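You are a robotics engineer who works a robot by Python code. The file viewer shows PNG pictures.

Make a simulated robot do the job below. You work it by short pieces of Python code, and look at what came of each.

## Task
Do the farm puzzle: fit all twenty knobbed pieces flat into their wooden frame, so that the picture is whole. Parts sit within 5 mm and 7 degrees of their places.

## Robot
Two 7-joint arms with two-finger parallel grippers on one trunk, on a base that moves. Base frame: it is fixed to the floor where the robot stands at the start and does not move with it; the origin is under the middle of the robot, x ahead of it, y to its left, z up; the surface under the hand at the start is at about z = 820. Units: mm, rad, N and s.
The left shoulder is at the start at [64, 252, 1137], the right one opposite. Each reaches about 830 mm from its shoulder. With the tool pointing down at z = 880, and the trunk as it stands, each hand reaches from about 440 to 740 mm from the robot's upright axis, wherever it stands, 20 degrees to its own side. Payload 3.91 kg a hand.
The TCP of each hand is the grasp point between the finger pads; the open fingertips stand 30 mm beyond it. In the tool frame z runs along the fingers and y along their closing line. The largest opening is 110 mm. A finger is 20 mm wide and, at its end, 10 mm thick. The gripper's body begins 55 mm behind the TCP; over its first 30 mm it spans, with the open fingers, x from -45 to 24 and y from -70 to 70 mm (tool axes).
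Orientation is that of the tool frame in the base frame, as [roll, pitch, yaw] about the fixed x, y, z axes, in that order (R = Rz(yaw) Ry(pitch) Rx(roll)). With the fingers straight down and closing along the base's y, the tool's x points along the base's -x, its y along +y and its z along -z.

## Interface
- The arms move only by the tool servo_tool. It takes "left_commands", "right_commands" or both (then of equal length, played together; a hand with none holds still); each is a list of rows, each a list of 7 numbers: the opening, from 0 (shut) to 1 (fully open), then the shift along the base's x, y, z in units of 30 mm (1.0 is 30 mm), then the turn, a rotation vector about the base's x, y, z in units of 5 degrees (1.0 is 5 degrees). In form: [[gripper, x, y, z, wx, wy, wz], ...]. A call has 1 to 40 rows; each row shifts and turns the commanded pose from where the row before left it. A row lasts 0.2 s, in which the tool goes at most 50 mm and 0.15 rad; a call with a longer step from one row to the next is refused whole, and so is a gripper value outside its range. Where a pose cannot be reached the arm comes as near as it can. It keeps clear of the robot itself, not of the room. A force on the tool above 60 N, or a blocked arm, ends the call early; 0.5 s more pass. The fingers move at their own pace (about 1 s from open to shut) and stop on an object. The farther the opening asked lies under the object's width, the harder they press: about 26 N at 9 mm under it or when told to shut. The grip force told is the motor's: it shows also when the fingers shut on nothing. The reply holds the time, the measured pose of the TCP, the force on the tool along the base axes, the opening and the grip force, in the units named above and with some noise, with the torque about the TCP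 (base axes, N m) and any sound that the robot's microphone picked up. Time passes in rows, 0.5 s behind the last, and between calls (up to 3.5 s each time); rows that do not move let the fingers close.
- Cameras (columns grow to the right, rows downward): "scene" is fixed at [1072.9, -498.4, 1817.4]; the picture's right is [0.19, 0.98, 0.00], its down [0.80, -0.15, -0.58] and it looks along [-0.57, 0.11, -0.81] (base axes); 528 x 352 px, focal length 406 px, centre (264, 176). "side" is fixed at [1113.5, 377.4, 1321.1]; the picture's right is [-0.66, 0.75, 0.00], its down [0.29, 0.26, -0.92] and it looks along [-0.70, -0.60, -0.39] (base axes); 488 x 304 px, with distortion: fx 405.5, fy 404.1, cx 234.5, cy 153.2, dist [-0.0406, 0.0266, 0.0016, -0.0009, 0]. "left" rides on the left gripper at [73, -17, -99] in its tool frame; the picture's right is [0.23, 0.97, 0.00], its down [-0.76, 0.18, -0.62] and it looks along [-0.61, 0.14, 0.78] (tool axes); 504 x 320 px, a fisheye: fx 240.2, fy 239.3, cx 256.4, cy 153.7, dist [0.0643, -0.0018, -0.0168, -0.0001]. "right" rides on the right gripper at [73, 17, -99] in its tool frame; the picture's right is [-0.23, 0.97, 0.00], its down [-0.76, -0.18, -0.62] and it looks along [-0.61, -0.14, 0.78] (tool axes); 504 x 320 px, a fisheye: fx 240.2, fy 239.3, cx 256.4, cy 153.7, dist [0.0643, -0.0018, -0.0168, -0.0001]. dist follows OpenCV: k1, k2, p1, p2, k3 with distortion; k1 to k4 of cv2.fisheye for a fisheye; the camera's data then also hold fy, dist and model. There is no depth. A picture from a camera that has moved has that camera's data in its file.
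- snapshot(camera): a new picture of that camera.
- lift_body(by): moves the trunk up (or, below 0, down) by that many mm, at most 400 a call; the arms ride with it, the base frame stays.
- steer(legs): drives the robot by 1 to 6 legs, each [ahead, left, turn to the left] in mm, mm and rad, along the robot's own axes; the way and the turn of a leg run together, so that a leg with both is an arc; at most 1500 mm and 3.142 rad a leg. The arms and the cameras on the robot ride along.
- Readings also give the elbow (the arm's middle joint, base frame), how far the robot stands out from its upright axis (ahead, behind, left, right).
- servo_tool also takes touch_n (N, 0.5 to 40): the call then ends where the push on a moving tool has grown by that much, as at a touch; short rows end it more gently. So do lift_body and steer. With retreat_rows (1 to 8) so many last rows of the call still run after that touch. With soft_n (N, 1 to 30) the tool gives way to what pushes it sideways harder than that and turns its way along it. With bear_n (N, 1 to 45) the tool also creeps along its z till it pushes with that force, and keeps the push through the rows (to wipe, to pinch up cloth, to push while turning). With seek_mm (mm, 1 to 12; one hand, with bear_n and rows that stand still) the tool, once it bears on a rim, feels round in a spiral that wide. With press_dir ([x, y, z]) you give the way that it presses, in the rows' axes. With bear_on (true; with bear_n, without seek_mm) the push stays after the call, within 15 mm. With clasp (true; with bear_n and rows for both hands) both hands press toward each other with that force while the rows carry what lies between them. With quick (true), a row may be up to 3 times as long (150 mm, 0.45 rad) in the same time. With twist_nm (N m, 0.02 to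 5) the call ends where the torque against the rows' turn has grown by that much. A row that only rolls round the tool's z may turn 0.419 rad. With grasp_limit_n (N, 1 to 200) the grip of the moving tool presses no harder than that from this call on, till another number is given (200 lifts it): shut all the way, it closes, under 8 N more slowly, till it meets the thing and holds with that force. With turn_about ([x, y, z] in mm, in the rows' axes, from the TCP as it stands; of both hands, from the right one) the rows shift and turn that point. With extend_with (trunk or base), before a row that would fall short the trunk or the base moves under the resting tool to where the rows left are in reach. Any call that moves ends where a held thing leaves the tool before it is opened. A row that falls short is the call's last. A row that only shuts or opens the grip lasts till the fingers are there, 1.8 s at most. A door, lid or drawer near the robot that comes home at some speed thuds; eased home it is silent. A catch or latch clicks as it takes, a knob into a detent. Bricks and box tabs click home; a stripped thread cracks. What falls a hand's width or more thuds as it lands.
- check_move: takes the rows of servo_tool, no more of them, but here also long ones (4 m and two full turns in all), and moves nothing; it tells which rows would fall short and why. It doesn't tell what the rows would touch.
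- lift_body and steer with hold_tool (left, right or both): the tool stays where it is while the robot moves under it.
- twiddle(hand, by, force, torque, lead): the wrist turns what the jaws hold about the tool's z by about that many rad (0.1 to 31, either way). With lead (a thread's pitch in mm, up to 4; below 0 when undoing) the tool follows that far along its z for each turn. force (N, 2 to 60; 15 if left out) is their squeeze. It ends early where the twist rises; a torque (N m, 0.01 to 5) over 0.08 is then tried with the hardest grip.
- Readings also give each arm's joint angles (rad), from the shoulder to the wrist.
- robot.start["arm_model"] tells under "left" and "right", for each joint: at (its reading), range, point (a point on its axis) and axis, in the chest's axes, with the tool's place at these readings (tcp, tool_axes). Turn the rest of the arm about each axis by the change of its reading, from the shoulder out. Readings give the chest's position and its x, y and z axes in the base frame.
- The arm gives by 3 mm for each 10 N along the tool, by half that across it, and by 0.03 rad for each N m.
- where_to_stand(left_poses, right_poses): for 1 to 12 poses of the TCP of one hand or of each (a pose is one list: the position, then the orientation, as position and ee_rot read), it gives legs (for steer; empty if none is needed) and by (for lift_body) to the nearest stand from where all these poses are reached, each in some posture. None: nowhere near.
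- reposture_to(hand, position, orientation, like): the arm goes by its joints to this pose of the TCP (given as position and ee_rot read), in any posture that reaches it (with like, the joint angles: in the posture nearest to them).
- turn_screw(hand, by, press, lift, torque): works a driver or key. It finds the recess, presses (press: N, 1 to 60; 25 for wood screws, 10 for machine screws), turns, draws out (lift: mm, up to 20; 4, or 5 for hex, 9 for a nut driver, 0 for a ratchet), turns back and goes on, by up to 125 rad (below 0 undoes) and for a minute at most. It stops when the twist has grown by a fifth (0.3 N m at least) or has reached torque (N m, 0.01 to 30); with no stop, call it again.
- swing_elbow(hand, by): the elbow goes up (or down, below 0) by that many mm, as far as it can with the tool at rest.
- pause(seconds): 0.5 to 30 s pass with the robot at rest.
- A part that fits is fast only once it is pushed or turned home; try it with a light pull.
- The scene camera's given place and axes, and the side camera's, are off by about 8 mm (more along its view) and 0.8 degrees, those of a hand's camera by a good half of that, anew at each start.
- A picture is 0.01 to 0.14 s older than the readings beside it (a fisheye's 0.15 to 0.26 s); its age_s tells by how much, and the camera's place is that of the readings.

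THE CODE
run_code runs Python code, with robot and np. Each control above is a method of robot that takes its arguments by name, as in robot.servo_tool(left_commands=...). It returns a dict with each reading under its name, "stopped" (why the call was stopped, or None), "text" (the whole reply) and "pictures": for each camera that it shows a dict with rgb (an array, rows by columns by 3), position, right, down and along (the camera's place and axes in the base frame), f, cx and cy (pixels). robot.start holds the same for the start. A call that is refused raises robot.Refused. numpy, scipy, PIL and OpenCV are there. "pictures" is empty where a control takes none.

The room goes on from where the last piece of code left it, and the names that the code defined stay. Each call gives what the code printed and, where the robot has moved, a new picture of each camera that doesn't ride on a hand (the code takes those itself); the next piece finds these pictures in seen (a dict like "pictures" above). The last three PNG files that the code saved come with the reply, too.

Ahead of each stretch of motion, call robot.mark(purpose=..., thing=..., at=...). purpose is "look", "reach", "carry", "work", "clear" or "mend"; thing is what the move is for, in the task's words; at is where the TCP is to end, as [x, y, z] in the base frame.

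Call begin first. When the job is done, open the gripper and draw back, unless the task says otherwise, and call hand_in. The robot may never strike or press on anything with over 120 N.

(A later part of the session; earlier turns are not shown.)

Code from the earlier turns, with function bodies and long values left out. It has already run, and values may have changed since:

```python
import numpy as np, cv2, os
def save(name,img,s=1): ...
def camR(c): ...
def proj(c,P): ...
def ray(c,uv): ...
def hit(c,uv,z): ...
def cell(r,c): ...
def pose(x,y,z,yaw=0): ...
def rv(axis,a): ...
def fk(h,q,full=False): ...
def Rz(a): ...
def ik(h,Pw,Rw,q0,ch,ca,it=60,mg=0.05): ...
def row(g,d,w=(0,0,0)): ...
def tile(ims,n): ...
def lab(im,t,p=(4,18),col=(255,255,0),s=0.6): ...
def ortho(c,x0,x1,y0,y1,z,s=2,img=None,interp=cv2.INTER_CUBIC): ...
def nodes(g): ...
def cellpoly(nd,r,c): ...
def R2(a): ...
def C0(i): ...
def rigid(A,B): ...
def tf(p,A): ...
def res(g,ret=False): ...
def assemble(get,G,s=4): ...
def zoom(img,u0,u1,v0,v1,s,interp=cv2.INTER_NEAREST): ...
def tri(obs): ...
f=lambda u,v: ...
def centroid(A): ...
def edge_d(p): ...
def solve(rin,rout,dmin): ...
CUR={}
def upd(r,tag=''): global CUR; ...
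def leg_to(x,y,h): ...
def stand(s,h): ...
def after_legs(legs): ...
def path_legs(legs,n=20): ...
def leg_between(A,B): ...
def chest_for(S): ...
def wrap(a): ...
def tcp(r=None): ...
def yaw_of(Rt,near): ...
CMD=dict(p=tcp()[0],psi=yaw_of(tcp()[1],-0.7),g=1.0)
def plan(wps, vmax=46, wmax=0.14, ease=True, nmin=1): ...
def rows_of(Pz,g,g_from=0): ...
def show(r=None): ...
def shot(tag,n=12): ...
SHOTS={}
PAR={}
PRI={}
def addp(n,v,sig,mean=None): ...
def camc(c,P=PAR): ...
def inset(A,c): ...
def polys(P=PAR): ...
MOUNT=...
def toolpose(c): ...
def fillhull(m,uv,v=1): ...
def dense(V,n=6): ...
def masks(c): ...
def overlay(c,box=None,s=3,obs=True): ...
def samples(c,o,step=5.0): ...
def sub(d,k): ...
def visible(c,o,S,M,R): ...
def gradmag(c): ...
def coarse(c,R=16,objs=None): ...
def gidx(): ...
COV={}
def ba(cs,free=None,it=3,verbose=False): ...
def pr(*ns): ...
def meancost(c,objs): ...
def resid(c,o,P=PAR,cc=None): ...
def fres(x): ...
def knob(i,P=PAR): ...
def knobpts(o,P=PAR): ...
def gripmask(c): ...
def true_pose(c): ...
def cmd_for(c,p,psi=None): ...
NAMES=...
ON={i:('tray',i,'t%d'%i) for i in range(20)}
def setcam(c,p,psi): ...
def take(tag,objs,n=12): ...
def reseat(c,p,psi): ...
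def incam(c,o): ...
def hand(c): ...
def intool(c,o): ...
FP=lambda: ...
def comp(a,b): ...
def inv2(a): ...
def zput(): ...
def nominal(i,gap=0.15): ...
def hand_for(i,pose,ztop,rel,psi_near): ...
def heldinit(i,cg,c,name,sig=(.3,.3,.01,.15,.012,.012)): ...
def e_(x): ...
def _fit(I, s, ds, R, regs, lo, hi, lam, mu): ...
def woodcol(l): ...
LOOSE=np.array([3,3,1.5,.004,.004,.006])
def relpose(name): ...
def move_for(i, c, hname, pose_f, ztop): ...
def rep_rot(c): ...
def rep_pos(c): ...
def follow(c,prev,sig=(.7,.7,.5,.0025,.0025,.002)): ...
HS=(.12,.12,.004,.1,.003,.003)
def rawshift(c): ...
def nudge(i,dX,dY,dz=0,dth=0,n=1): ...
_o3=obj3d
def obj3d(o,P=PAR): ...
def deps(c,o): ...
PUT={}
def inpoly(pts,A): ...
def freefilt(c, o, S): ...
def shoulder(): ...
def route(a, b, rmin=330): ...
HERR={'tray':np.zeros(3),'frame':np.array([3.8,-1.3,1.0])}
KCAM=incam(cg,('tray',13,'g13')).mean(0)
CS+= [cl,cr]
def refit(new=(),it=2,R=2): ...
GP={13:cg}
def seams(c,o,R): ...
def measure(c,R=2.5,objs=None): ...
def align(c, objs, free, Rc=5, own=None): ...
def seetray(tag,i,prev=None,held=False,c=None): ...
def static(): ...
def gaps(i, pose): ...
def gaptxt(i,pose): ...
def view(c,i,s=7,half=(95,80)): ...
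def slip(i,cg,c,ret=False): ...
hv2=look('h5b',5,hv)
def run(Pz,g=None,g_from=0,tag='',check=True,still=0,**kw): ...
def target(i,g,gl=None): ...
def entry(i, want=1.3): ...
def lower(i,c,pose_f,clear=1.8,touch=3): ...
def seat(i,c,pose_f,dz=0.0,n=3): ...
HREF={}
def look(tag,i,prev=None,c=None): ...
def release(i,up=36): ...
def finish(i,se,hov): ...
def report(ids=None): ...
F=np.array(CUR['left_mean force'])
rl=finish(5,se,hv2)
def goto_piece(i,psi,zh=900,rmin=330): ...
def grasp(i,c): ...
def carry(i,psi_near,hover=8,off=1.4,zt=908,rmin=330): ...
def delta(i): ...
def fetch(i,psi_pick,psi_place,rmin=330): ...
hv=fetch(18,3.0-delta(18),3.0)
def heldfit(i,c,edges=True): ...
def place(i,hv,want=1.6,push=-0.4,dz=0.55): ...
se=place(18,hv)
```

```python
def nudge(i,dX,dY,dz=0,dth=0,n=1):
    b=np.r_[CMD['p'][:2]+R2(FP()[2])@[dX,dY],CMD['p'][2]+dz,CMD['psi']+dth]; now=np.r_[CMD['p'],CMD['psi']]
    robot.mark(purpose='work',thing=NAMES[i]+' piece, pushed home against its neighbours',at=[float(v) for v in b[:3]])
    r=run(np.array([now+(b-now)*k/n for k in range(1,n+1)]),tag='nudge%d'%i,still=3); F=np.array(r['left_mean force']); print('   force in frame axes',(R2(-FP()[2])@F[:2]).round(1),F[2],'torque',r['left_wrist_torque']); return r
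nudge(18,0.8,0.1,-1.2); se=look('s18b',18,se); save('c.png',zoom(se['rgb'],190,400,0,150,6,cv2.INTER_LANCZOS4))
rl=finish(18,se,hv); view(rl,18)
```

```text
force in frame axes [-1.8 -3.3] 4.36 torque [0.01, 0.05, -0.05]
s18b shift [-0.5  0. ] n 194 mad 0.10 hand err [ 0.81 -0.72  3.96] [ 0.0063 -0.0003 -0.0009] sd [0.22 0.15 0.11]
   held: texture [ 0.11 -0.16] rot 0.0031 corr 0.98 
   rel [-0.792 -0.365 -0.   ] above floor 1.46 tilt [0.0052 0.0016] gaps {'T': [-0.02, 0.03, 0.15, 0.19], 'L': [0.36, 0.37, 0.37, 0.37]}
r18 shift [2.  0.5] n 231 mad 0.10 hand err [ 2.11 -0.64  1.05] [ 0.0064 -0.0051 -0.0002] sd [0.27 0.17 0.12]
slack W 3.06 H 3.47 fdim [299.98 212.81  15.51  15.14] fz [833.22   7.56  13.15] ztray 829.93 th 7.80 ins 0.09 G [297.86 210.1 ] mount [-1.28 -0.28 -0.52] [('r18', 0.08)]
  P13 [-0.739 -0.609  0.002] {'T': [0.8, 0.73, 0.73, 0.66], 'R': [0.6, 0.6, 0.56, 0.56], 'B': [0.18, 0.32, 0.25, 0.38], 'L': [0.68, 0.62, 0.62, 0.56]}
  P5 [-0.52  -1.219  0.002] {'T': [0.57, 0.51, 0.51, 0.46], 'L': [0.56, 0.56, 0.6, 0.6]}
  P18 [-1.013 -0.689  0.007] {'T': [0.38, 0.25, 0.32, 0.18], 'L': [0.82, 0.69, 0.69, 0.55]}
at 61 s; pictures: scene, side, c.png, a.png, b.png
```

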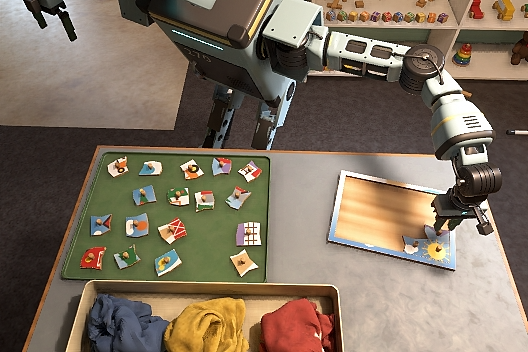

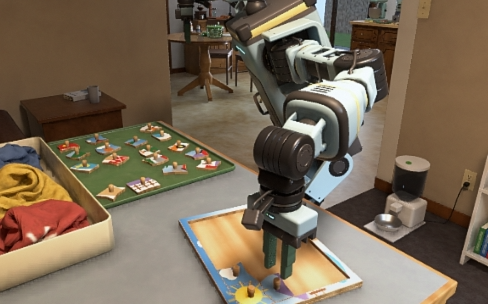

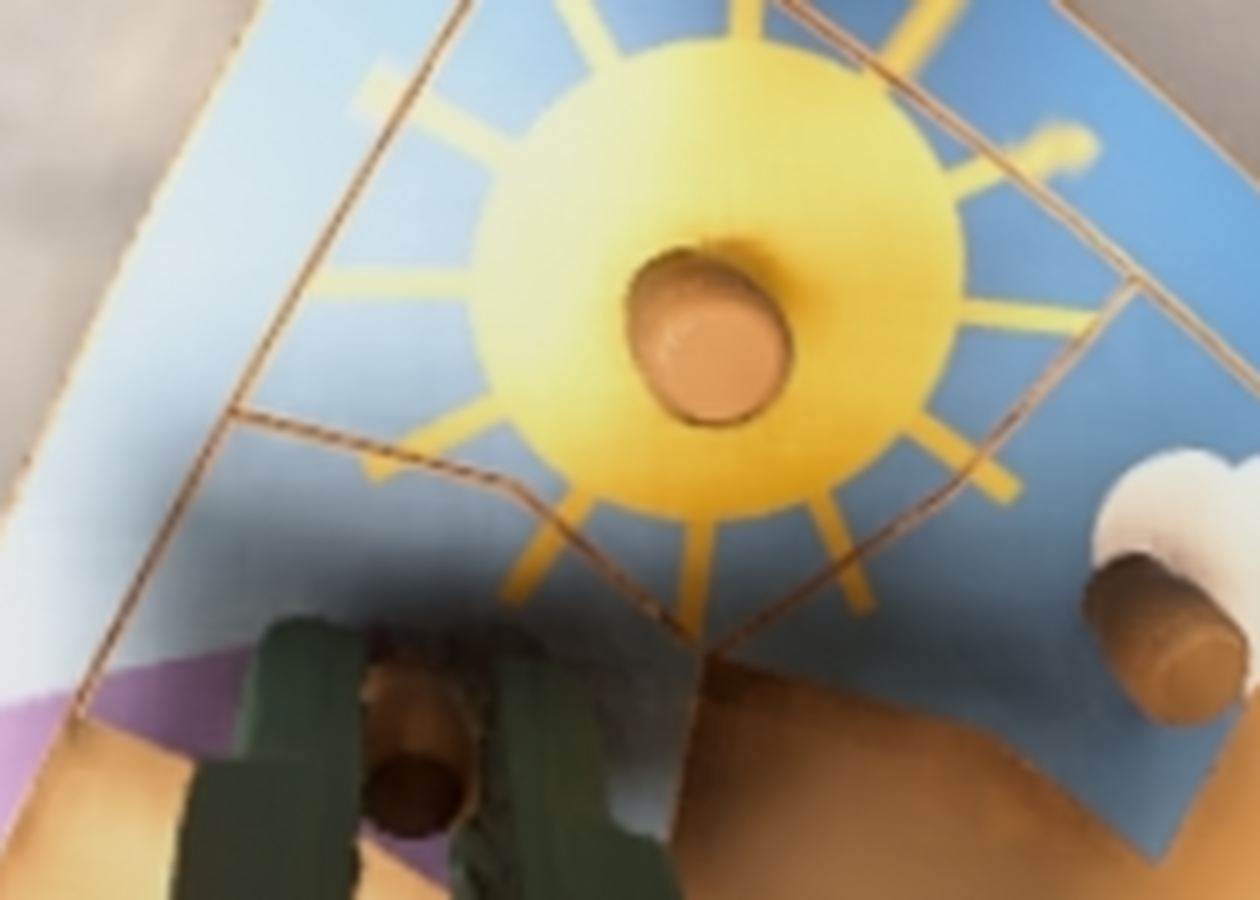

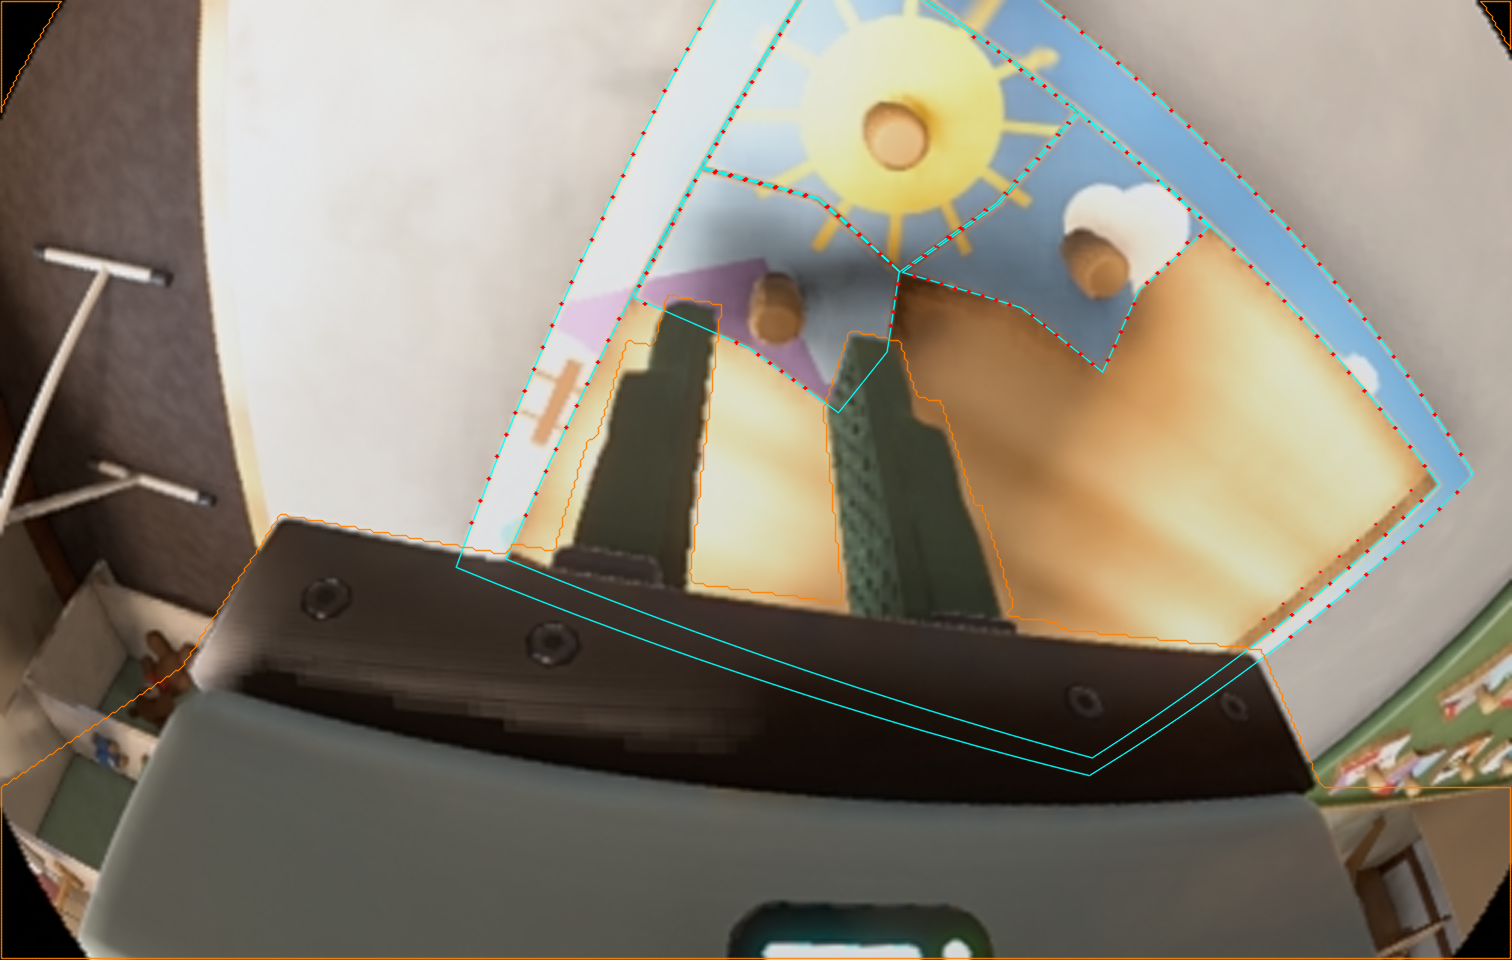

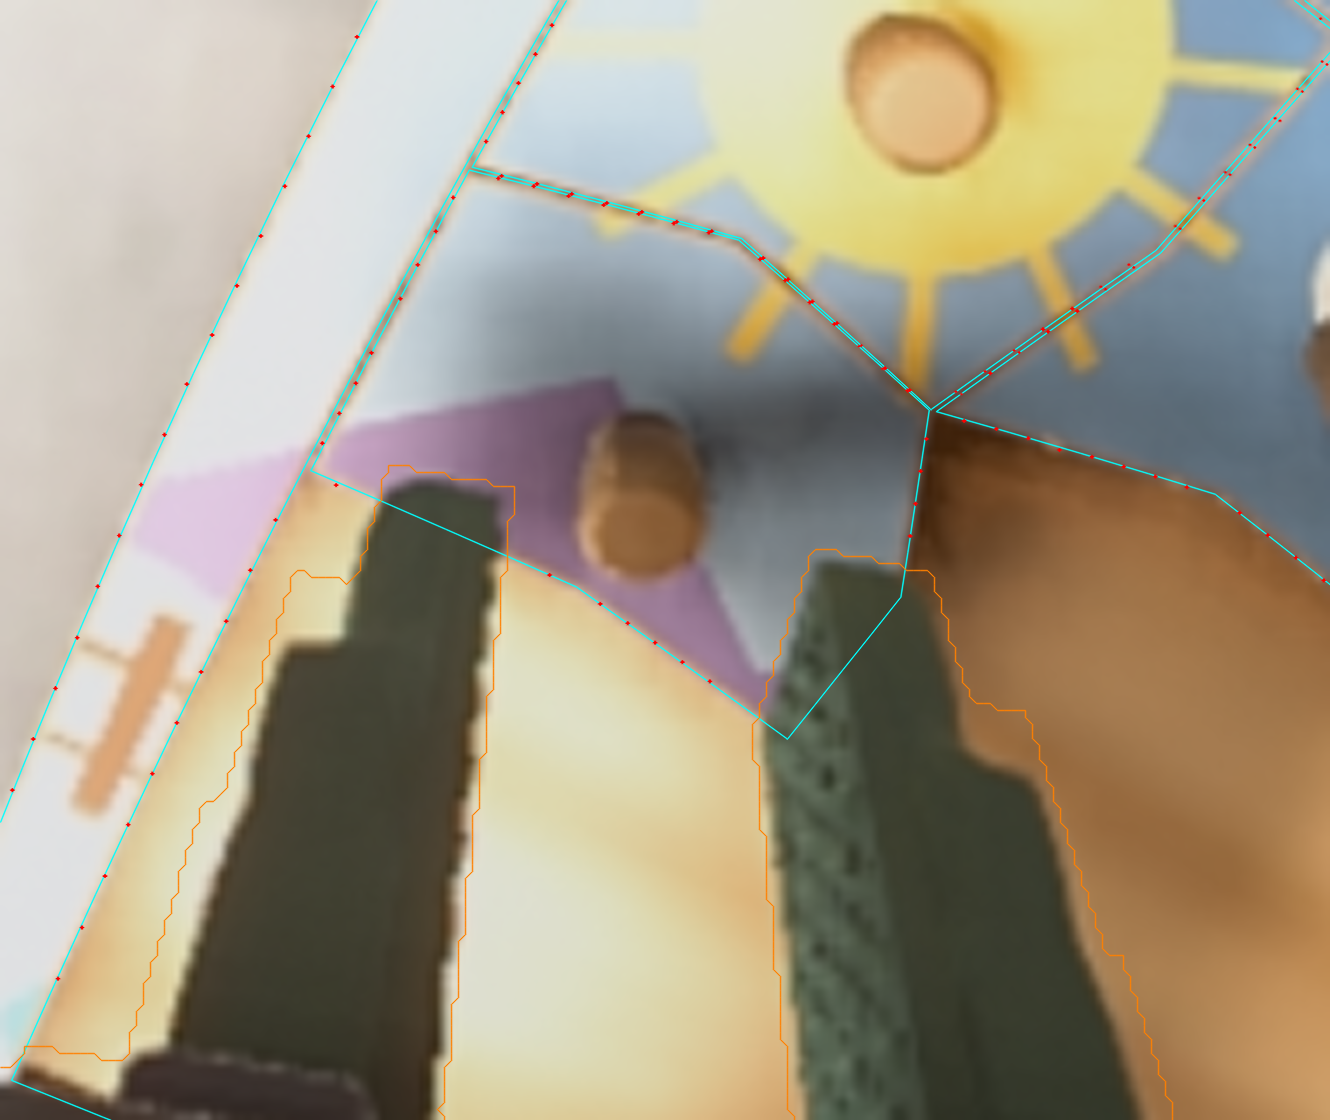

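```python
def fortho(c,X0,X1,Y0,Y1,s=8,z=None,interp=cv2.INTER_LANCZOS4):
    # frame axes: picture up = +X, picture left = +Y
    Xs=X1-(np.arange(int(round((X1-X0)*s)))+.5)/s; Ys=Y1-(np.arange(int(round((Y1-Y0)*s)))+.5)/s; Y,X=np.meshgrid(Ys,Xs)
    Wd=tf(FP(),np.stack([X,Y],-1)); uv=proj(camc(c),np.concatenate([Wd,np.full(X.shape+(1,),z or zput()-.2)],-1)).astype(np.float32)
    return cv2.remap(np.asarray(c['rgb'],np.float32),uv[...,0],uv[...,1],interp).clip(0,255)
A_=fortho(SHOTS['r5'],35,125,70,168,12); B_=fortho(SHOTS['h18'],35,125,70,168,12); C_=fortho(SHOTS['r18'],35,125,70,168,12); D_=fortho(SHOTS['r13'],35,125,70,168,12)
save('a.png',C_); save('b.png',D_); save('c.png',A_)
```

```text
at 61 s; pictures: a.png, b.png, c.png
```

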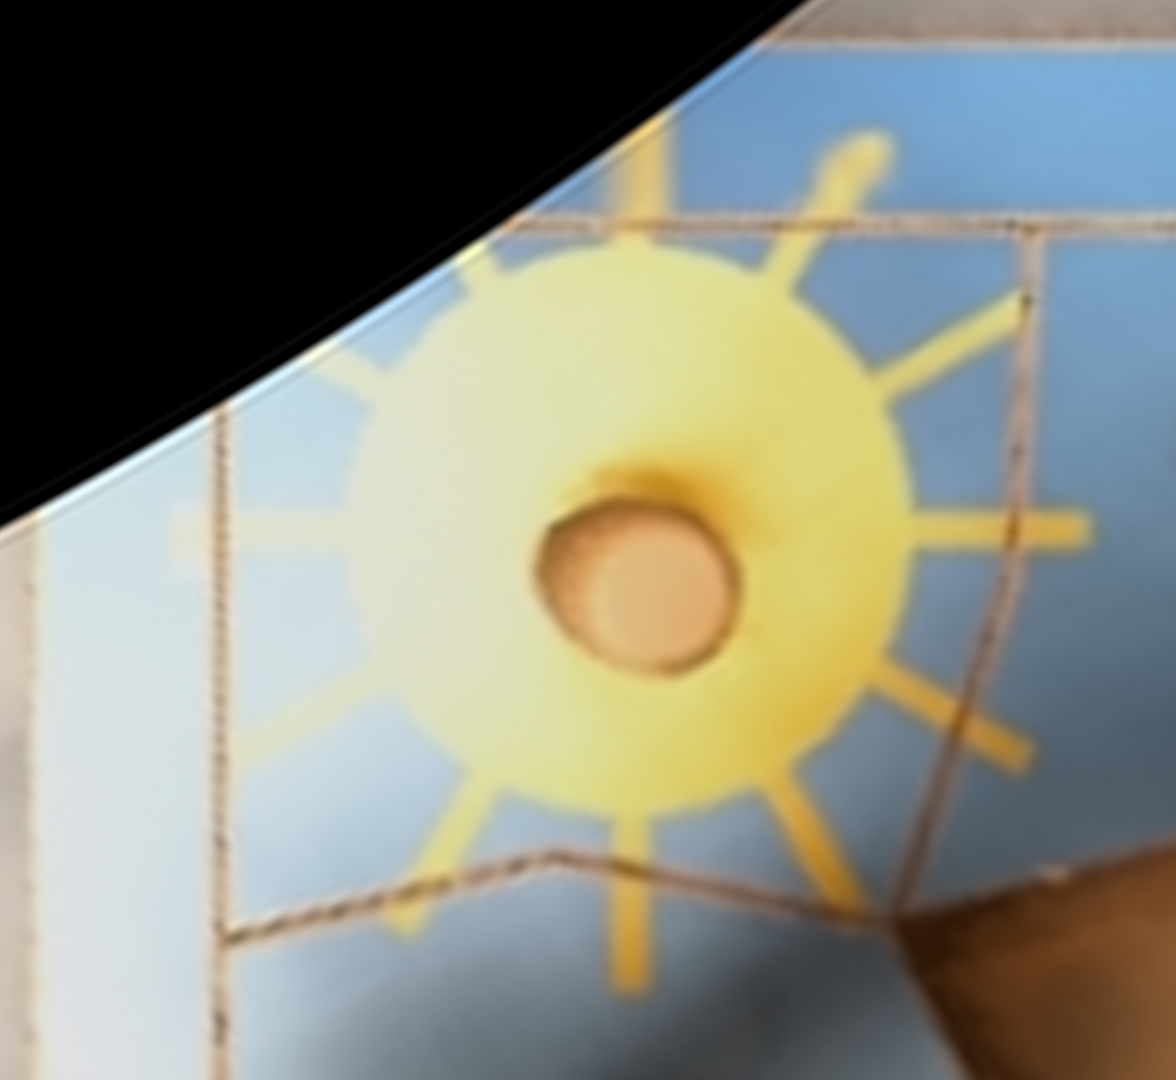

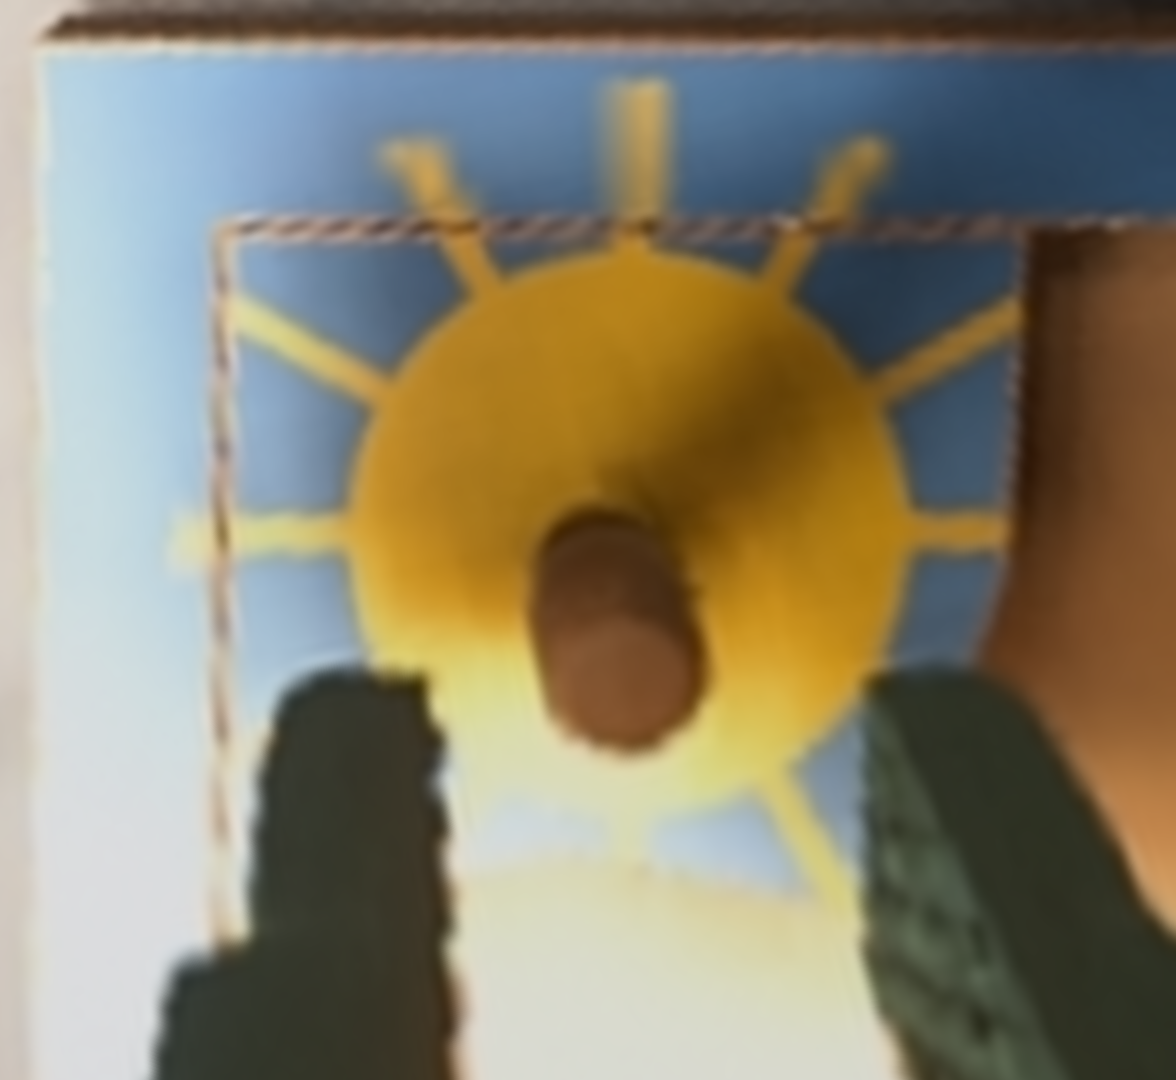

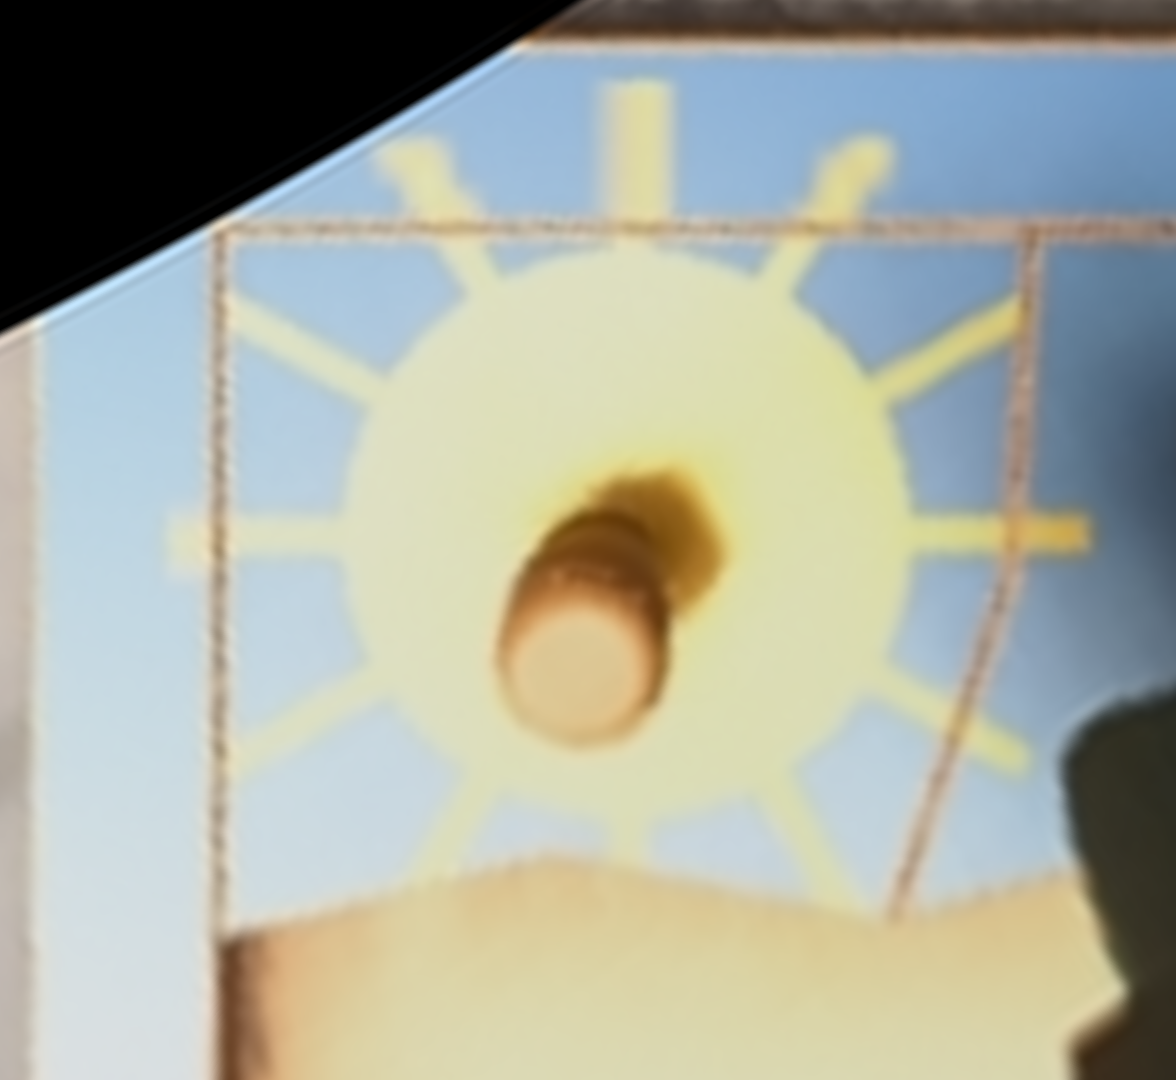

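```python
addp('zoff',0.5,0.4)
def zput(): return PAR['fz'][0]-PAR['fz'][1]+PAR['th'][0]+PAR['zoff'][0]
def obj3d(o,P=PAR):
    if o[0]=='put':
        p=comp(P['F0'],P[o[2]]); return np.c_[tf(p,polys(P)[o[1]]),np.full(8,P['fz'][0]-P['fz'][1]+P['th'][0]+P['zoff'][0])],np.array([0,0,-P['th'][0]])
    return _o3(o,P)
def deps(c,o):
    k=o[0]; return ['m_'+c['name'],'b_'+c['name'],'e_'+c['tag'],o[2]]+{'tray':['G','ins','th','ztray'],'put':['G','ins','th','fz','F0','zoff'],'held':['G','ins','th'],'fin':['fdim','fz'],'fout':['fdim','fz']}[k]
refit([],it=2); pr('zoff'); report()
def carry(i,psi_near,hover=8,off=1.6,zt=911,rmin=330):
    cg=GP[i]; rel=intool(cg,('tray',i,'g%d'%i)); p=entry(i,off); tgt=hand_for(i,comp(FP(),p),zput()+PAR['th'][0]+hover,rel,psi_near); tgt[:3]-=HERR['frame']; tgt[3]+=0.002
    a=np.r_[CMD['p'],CMD['psi']]; d=tgt-a; v=route(a,tgt,rmin)[0]; V=np.array(v[:2]); u0=(V-a[:2])/np.linalg.norm(V-a[:2]); u1=(V-tgt[:2])/np.linalg.norm(V-tgt[:2])
    s0=np.r_[a[:2]+u0*4,a[2]+33,a[3]+d[3]*.005]; s1=np.r_[tgt[:2]+u1*3,tgt[2]+20,tgt[3]]
    keep=dict(CMD); CMD.update(p=s0[:3],psi=s0[3]); mid=plan([np.r_[V,zt+5,a[3]+d[3]*v[2]],np.r_[tgt[:2]+u1*25,zt,a[3]+d[3]*.98],s1]); CMD.update(keep)
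    Pz=np.vstack([a+[0,0,14,0],s0,mid,tgt+[0,0,9,0],tgt+[0,0,2.5,0],tgt]); robot.mark(purpose='carry',thing=NAMES[i]+' piece to its place in the frame',at=[float(x) for x in tgt[:3]])
    print(len(Pz),'rows to',tgt.round(2)); run(Pz,tag='carry%d'%i,still=3); show()
HERR['tray']=np.array([3.5,-1.0,-0.5]); HERR['frame']=np.array([2.5,-0.5,0.8])
print(delta(3)); hv=fetch(3,3.2-delta(3),3.2)
```

```text
slack W 3.17 H 3.52 fdim [300.06 212.85  15.51  15.14] fz [833.2    7.58  13.14] ztray 829.95 th 7.79 ins 0.10 G [297.94 210.17] mount [-1.27 -0.31 -0.53] []
zoff [0.111] +- [0.168]
  P13 [-0.731 -0.622  0.002] {'T': [0.79, 0.72, 0.72, 0.66], 'R': [0.6, 0.6, 0.55, 0.55], 'B': [0.18, 0.32, 0.25, 0.39], 'L': [0.69, 0.63, 0.63, 0.57]}
  P5 [-0.516 -1.228  0.002] {'T': [0.56, 0.51, 0.51, 0.46], 'L': [0.55, 0.55, 0.6, 0.6]}
  P18 [-1.008 -0.698  0.007] {'T': [0.39, 0.25, 0.32, 0.18], 'L': [0.83, 0.7, 0.7, 0.56]}
1.3352659918512515
17 rows to [ 295.57 -479.42  900.5     1.86]
tcp [ 294.4 -477.4  899.2] psi 1.8626 tilt [-0.0008  0.0039] | cmd [ 295.57 -479.42  900.5 ] 1.8647 F [0.5, 1.0, 0.1] open 31.6 0.1 q [ 1.75  0.78 -1.45  2.43 -1.77  1.68  1.07]
pre3 shift (np.float64(1.5), np.float64(-2.5)) n 174 mad 0.10 own n 38 mad 0.16 hand err [ 3.91 -2.87 -0.54] [ 0.003  -0.0019  0.0019]
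correction [  0.57   0.68 -36.93]
tcp [ 296.7 -477.8  862. ] psi 1.8646 tilt [-0.0008  0.0039] | cmd [ 296.14 -478.74  863.57] 1.8647 F [0.7, 0.2, -0.4] open 11.7 25.8 q [ 1.67  0.78 -1.5   2.4  -1.89  1.63  1.04]
g3 shift (np.float64(-1.0), np.float64(-1.0)) n 175 mad 0.14 own n 44 mad 0.09 hand err [ 3.91 -2.96 -0.77] [ 0.0033  0.0021 -0.0036]
slack W 3.26 H 3.49 fdim [299.95 212.84  15.5   15.13] fz [833.21   7.58  13.13] ztray 829.92 th 7.77 ins 0.11 G [297.8  210.24] mount [-1.2  -0.27 -0.51] [('pre3', 0.07), ('g3', 0.1)]
moved [-0.068  0.064 -0.001] knob off [-0.23 -0.18 -0.09]
   entry gaps {'T': [1.68, 1.88, 1.39, 1.59], 'L': [1.85, 2.1, 1.34, 1.59]}
21 rows to [609.99  13.74 881.5    3.2 ]
tcp [609.7  14.5 883.2] psi 3.1916 tilt [-0.001  -0.0006] | cmd [609.99  13.74 881.5 ] 3.1974 F [0.3, 0.1, -0.5] open 11.7 26.2 q [ 1.7   1.9  -1.57  1.46 -1.42  1.26  0.3 ]
h3 shift [-0.5  0.5] n 230 mad 0.13 hand err [ 1.29 -0.05  1.45] [ 0.0037 -0.0128 -0.0082] sd [0.18 0.1  0.09]
   held: texture [ 0.22 -0.11] rot 0.0005 corr 0.91 (edges would give [-0.313 -0.05  -0.001] n 42 mad 0.12)
   rel [-2.65  -2.495 -0.01 ] above floor 16.43 tilt [ 0.0053 -0.0167] gaps {'T': [2.03, 2.44, 2.0, 2.41], 'L': [1.45, 1.84, 0.89, 1.29]}
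at 71 s; pictures: scene, side, c.png, a.png, b.png
```

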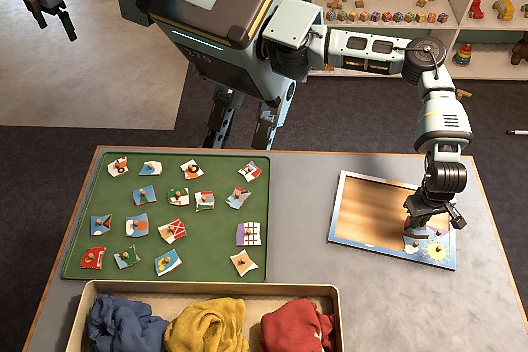

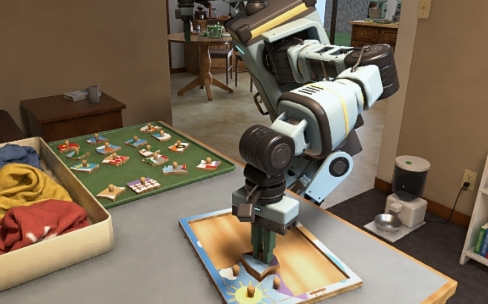

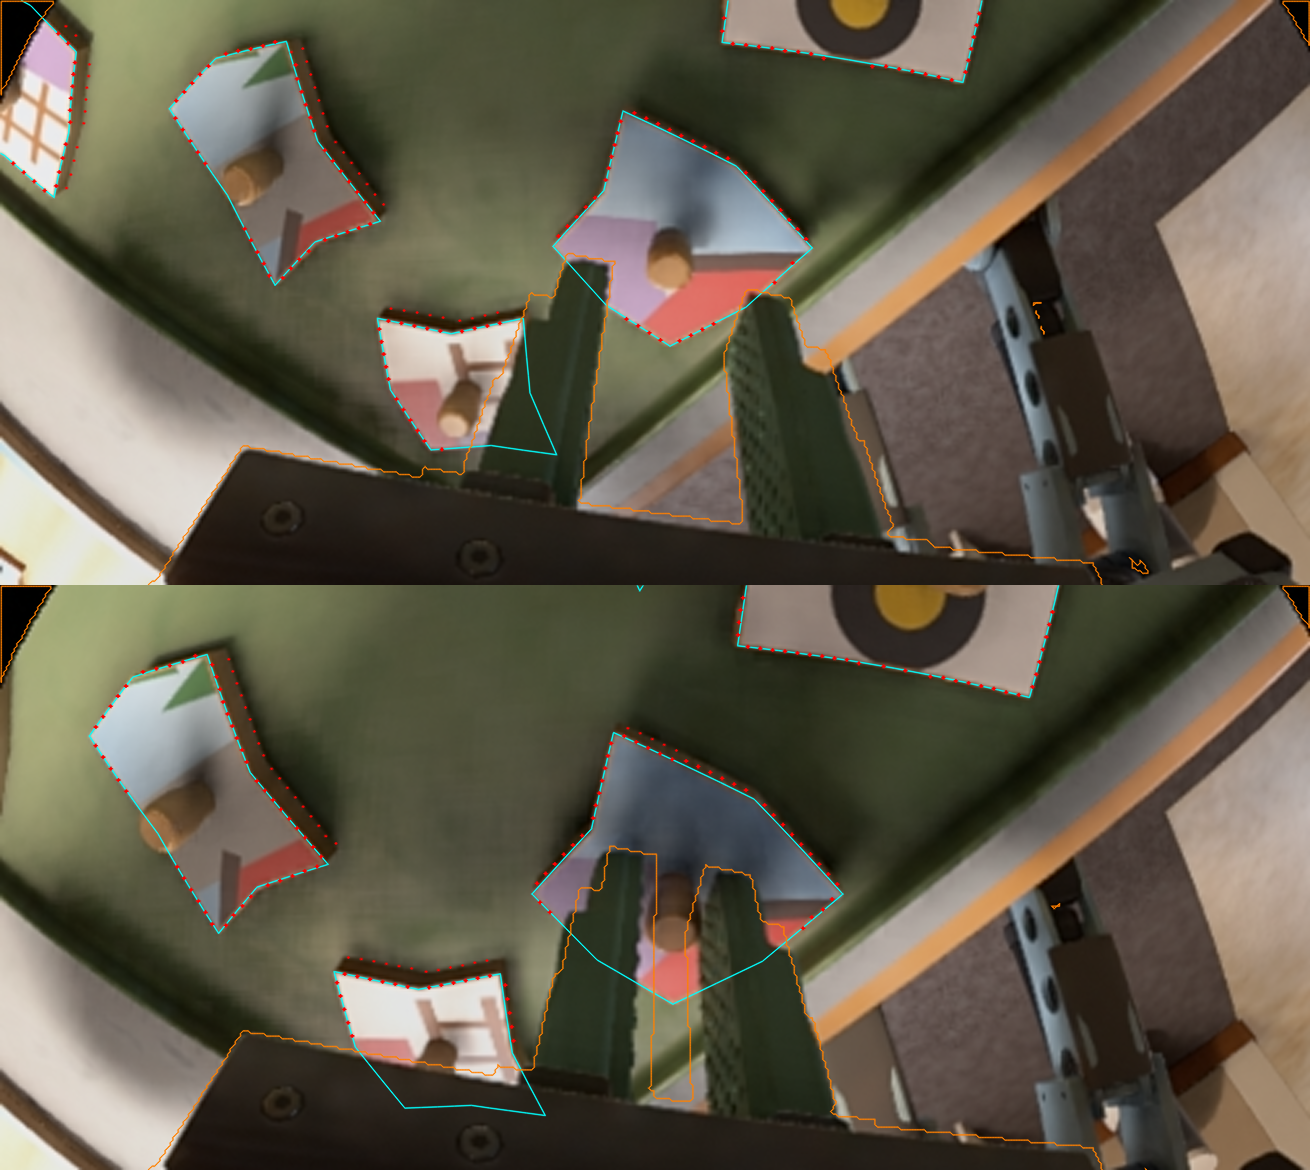

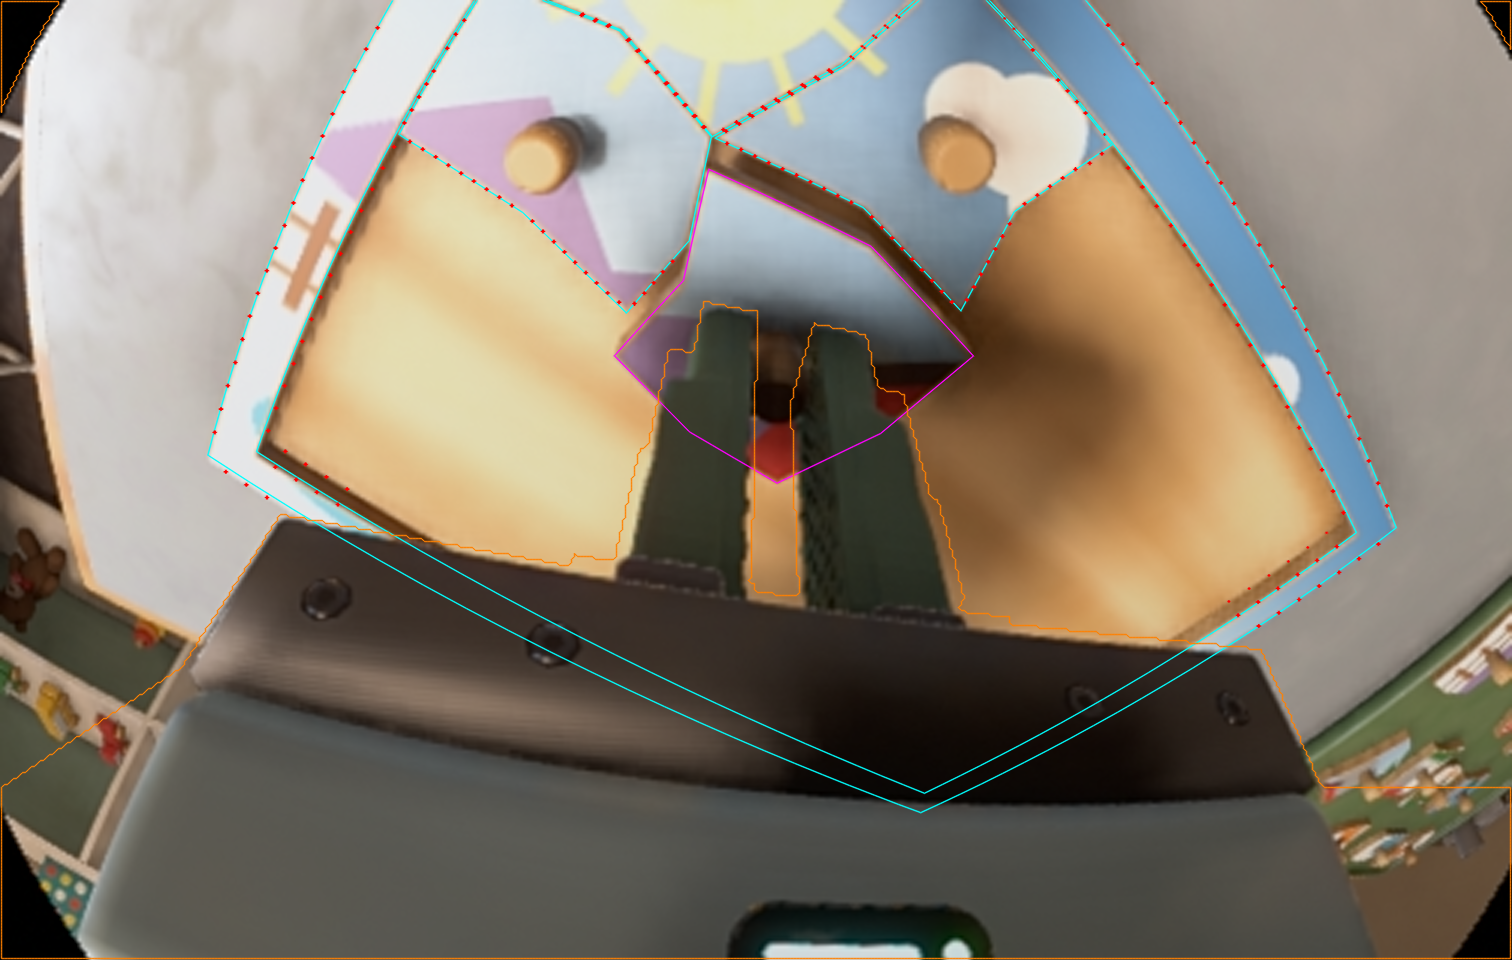

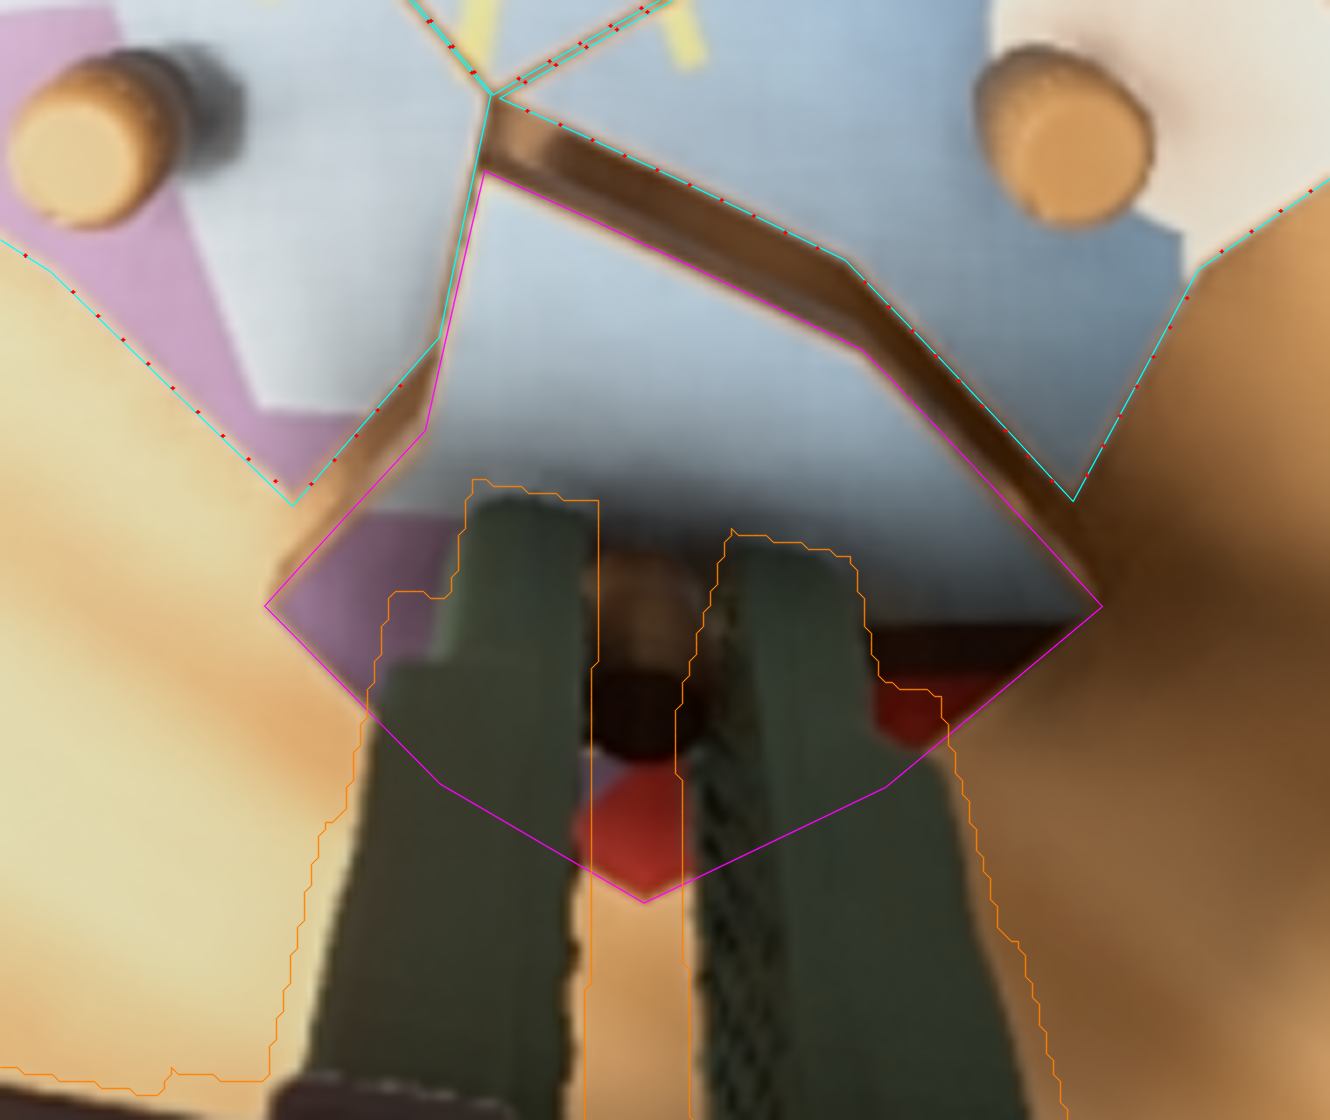

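```python
PRI['e_h3']=(PAR['e_h3'].copy(),LOOSE*2); CS.append(hv)
save('c.png',overlay(hv,(60,170,125,200),12))
measure(hv,3,static()); refit([hv],it=2,R=2); refit([hv],it=1,R=1.5); pr('zoff','e_h3','m_left'); report()
save('b.png',overlay(hv,(60,170,125,200),12))
for c_ in CS:
    if 'cmd' in c_: print(c_['tag'],'psi %.2f'%c_['cmd'][3],(hand(c_)[0]-c_['cmd'][:3]).round(2),PAR['e_'+c_['tag']][3:].round(4),'reported',rep_rot(c_).round(4))
```

```text
slack W 4.10 H 4.45 fdim [300.41 213.58  15.44  15.15] fz [832.8    7.6   13.05] ztray 830.24 th 7.77 ins 0.24 G [298.74 211.08] mount [-1.1  -0.47 -0.56] [('h3', 0.09)]
slack W 4.14 H 4.47 fdim [300.43 213.6   15.44  15.16] fz [832.81   7.6   13.05] ztray 830.25 th 7.77 ins 0.25 G [298.78 211.12] mount [-1.1  -0.47 -0.56] [('h3', 0.09)]
zoff [0.139] +- [0.151]
e_h3 [ 0.8702 -0.834   1.6613  0.0019 -0.0118 -0.0085] +- [1.3706e+00 1.3060e+00 5.1540e-01 1.1000e-03 1.8000e-03 1.5000e-03]
m_left [-0.7103  1.104   0.1592  0.0017 -0.0028  0.005 ] +- [6.2610e-01 1.1684e+00 1.3800e+00 1.0000e-03 1.5000e-03 1.8000e-03]
  P13 [-0.667 -0.612  0.002] {'T': [0.73, 0.66, 0.66, 0.6], 'R': [0.62, 0.61, 0.59, 0.57], 'B': [0.13, 0.32, 0.22, 0.41], 'L': [0.67, 0.62, 0.62, 0.56]}
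  P5 [-4.850e-01 -1.232e+00  1.000e-03] {'T': [0.52, 0.48, 0.48, 0.44], 'L': [0.57, 0.59, 0.61, 0.62]}
  P18 [-0.915 -0.667  0.009] {'T': [0.41, 0.22, 0.32, 0.13], 'L': [0.83, 0.66, 0.66, 0.5]}
pre13 psi -0.72 [ 0.54  0.54 -0.2 ] [-0.0001  0.0011  0.0003] reported [-0.0027  0.0019 -0.0016]
g13 psi -0.72 [ 0.36 -0.76  0.19] [-0.0008 -0.0011  0.0004] reported [-0.0029  0.0012  0.    ]
h13 psi 2.69 [ 5.34 -1.38  0.86] [ 0.0018  0.001  -0.0057] reported [-0.0016 -0.0052  0.0006]
pre5 psi 1.10 [ 4.19 -2.9   0.88] [ 0.0029 -0.0009  0.001 ] reported [ 0.002  -0.0027  0.0036]
l13 psi 2.69 [ 4.   -2.    1.88] [ 0.0056  0.0015 -0.002 ] reported [0.0022 0.0007 0.0009]
r13 psi 2.69 [ 2.96 -1.89 -1.14] [ 0.0052 -0.0003 -0.0001] reported [0.0008 0.0036 0.0051]
g5 psi 1.10 [ 3.04 -5.02 -0.46] [0.0041 0.0006 0.0008] reported [ 0.0034 -0.0005  0.0043]
r5 psi 3.10 [ 2.87 -0.91 -0.62] [ 0.0023 -0.0081 -0.0021] reported [-0.0013  0.0027  0.0027]
h5b psi 3.10 [ 2.74 -0.91  0.59] [ 0.002  -0.0058 -0.0053] reported [-0.003  -0.0011 -0.0013]
pre18 psi 3.49 [ 5.13  1.03 -1.61] [ 0.0034  0.0002 -0.0048] reported [ 0.0043  0.0036 -0.0052]
g18 psi 3.49 [ 5.07  1.28 -0.1 ] [ 0.0021 -0.0011 -0.005 ] reported [ 0.0023  0.001  -0.0038]
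r18 psi 3.00 [ 2.53 -0.75  0.23] [ 0.0051 -0.0034  0.0001] reported [ 0.0016 -0.0001  0.0036]
h18 psi 3.00 [ 2.83  0.24 -0.38] [ 0.0054 -0.0006 -0.0014] reported [-0.0001  0.0014  0.0016]
pre3 psi 1.86 [ 3.73 -2.81 -0.33] [ 0.0021 -0.0013  0.0027] reported [ 0.003   0.0017 -0.0039]
g3 psi 1.86 [ 3.66 -3.04 -0.54] [ 0.0031  0.0026 -0.0025] reported [ 0.004   0.0008 -0.0019]
h3 psi 3.20 [ 1.87 -0.04  0.78] [ 0.0019 -0.0118 -0.0085] reported [-0.0005 -0.0002 -0.0049]
at 71 s; pictures: c.png, b.png
```

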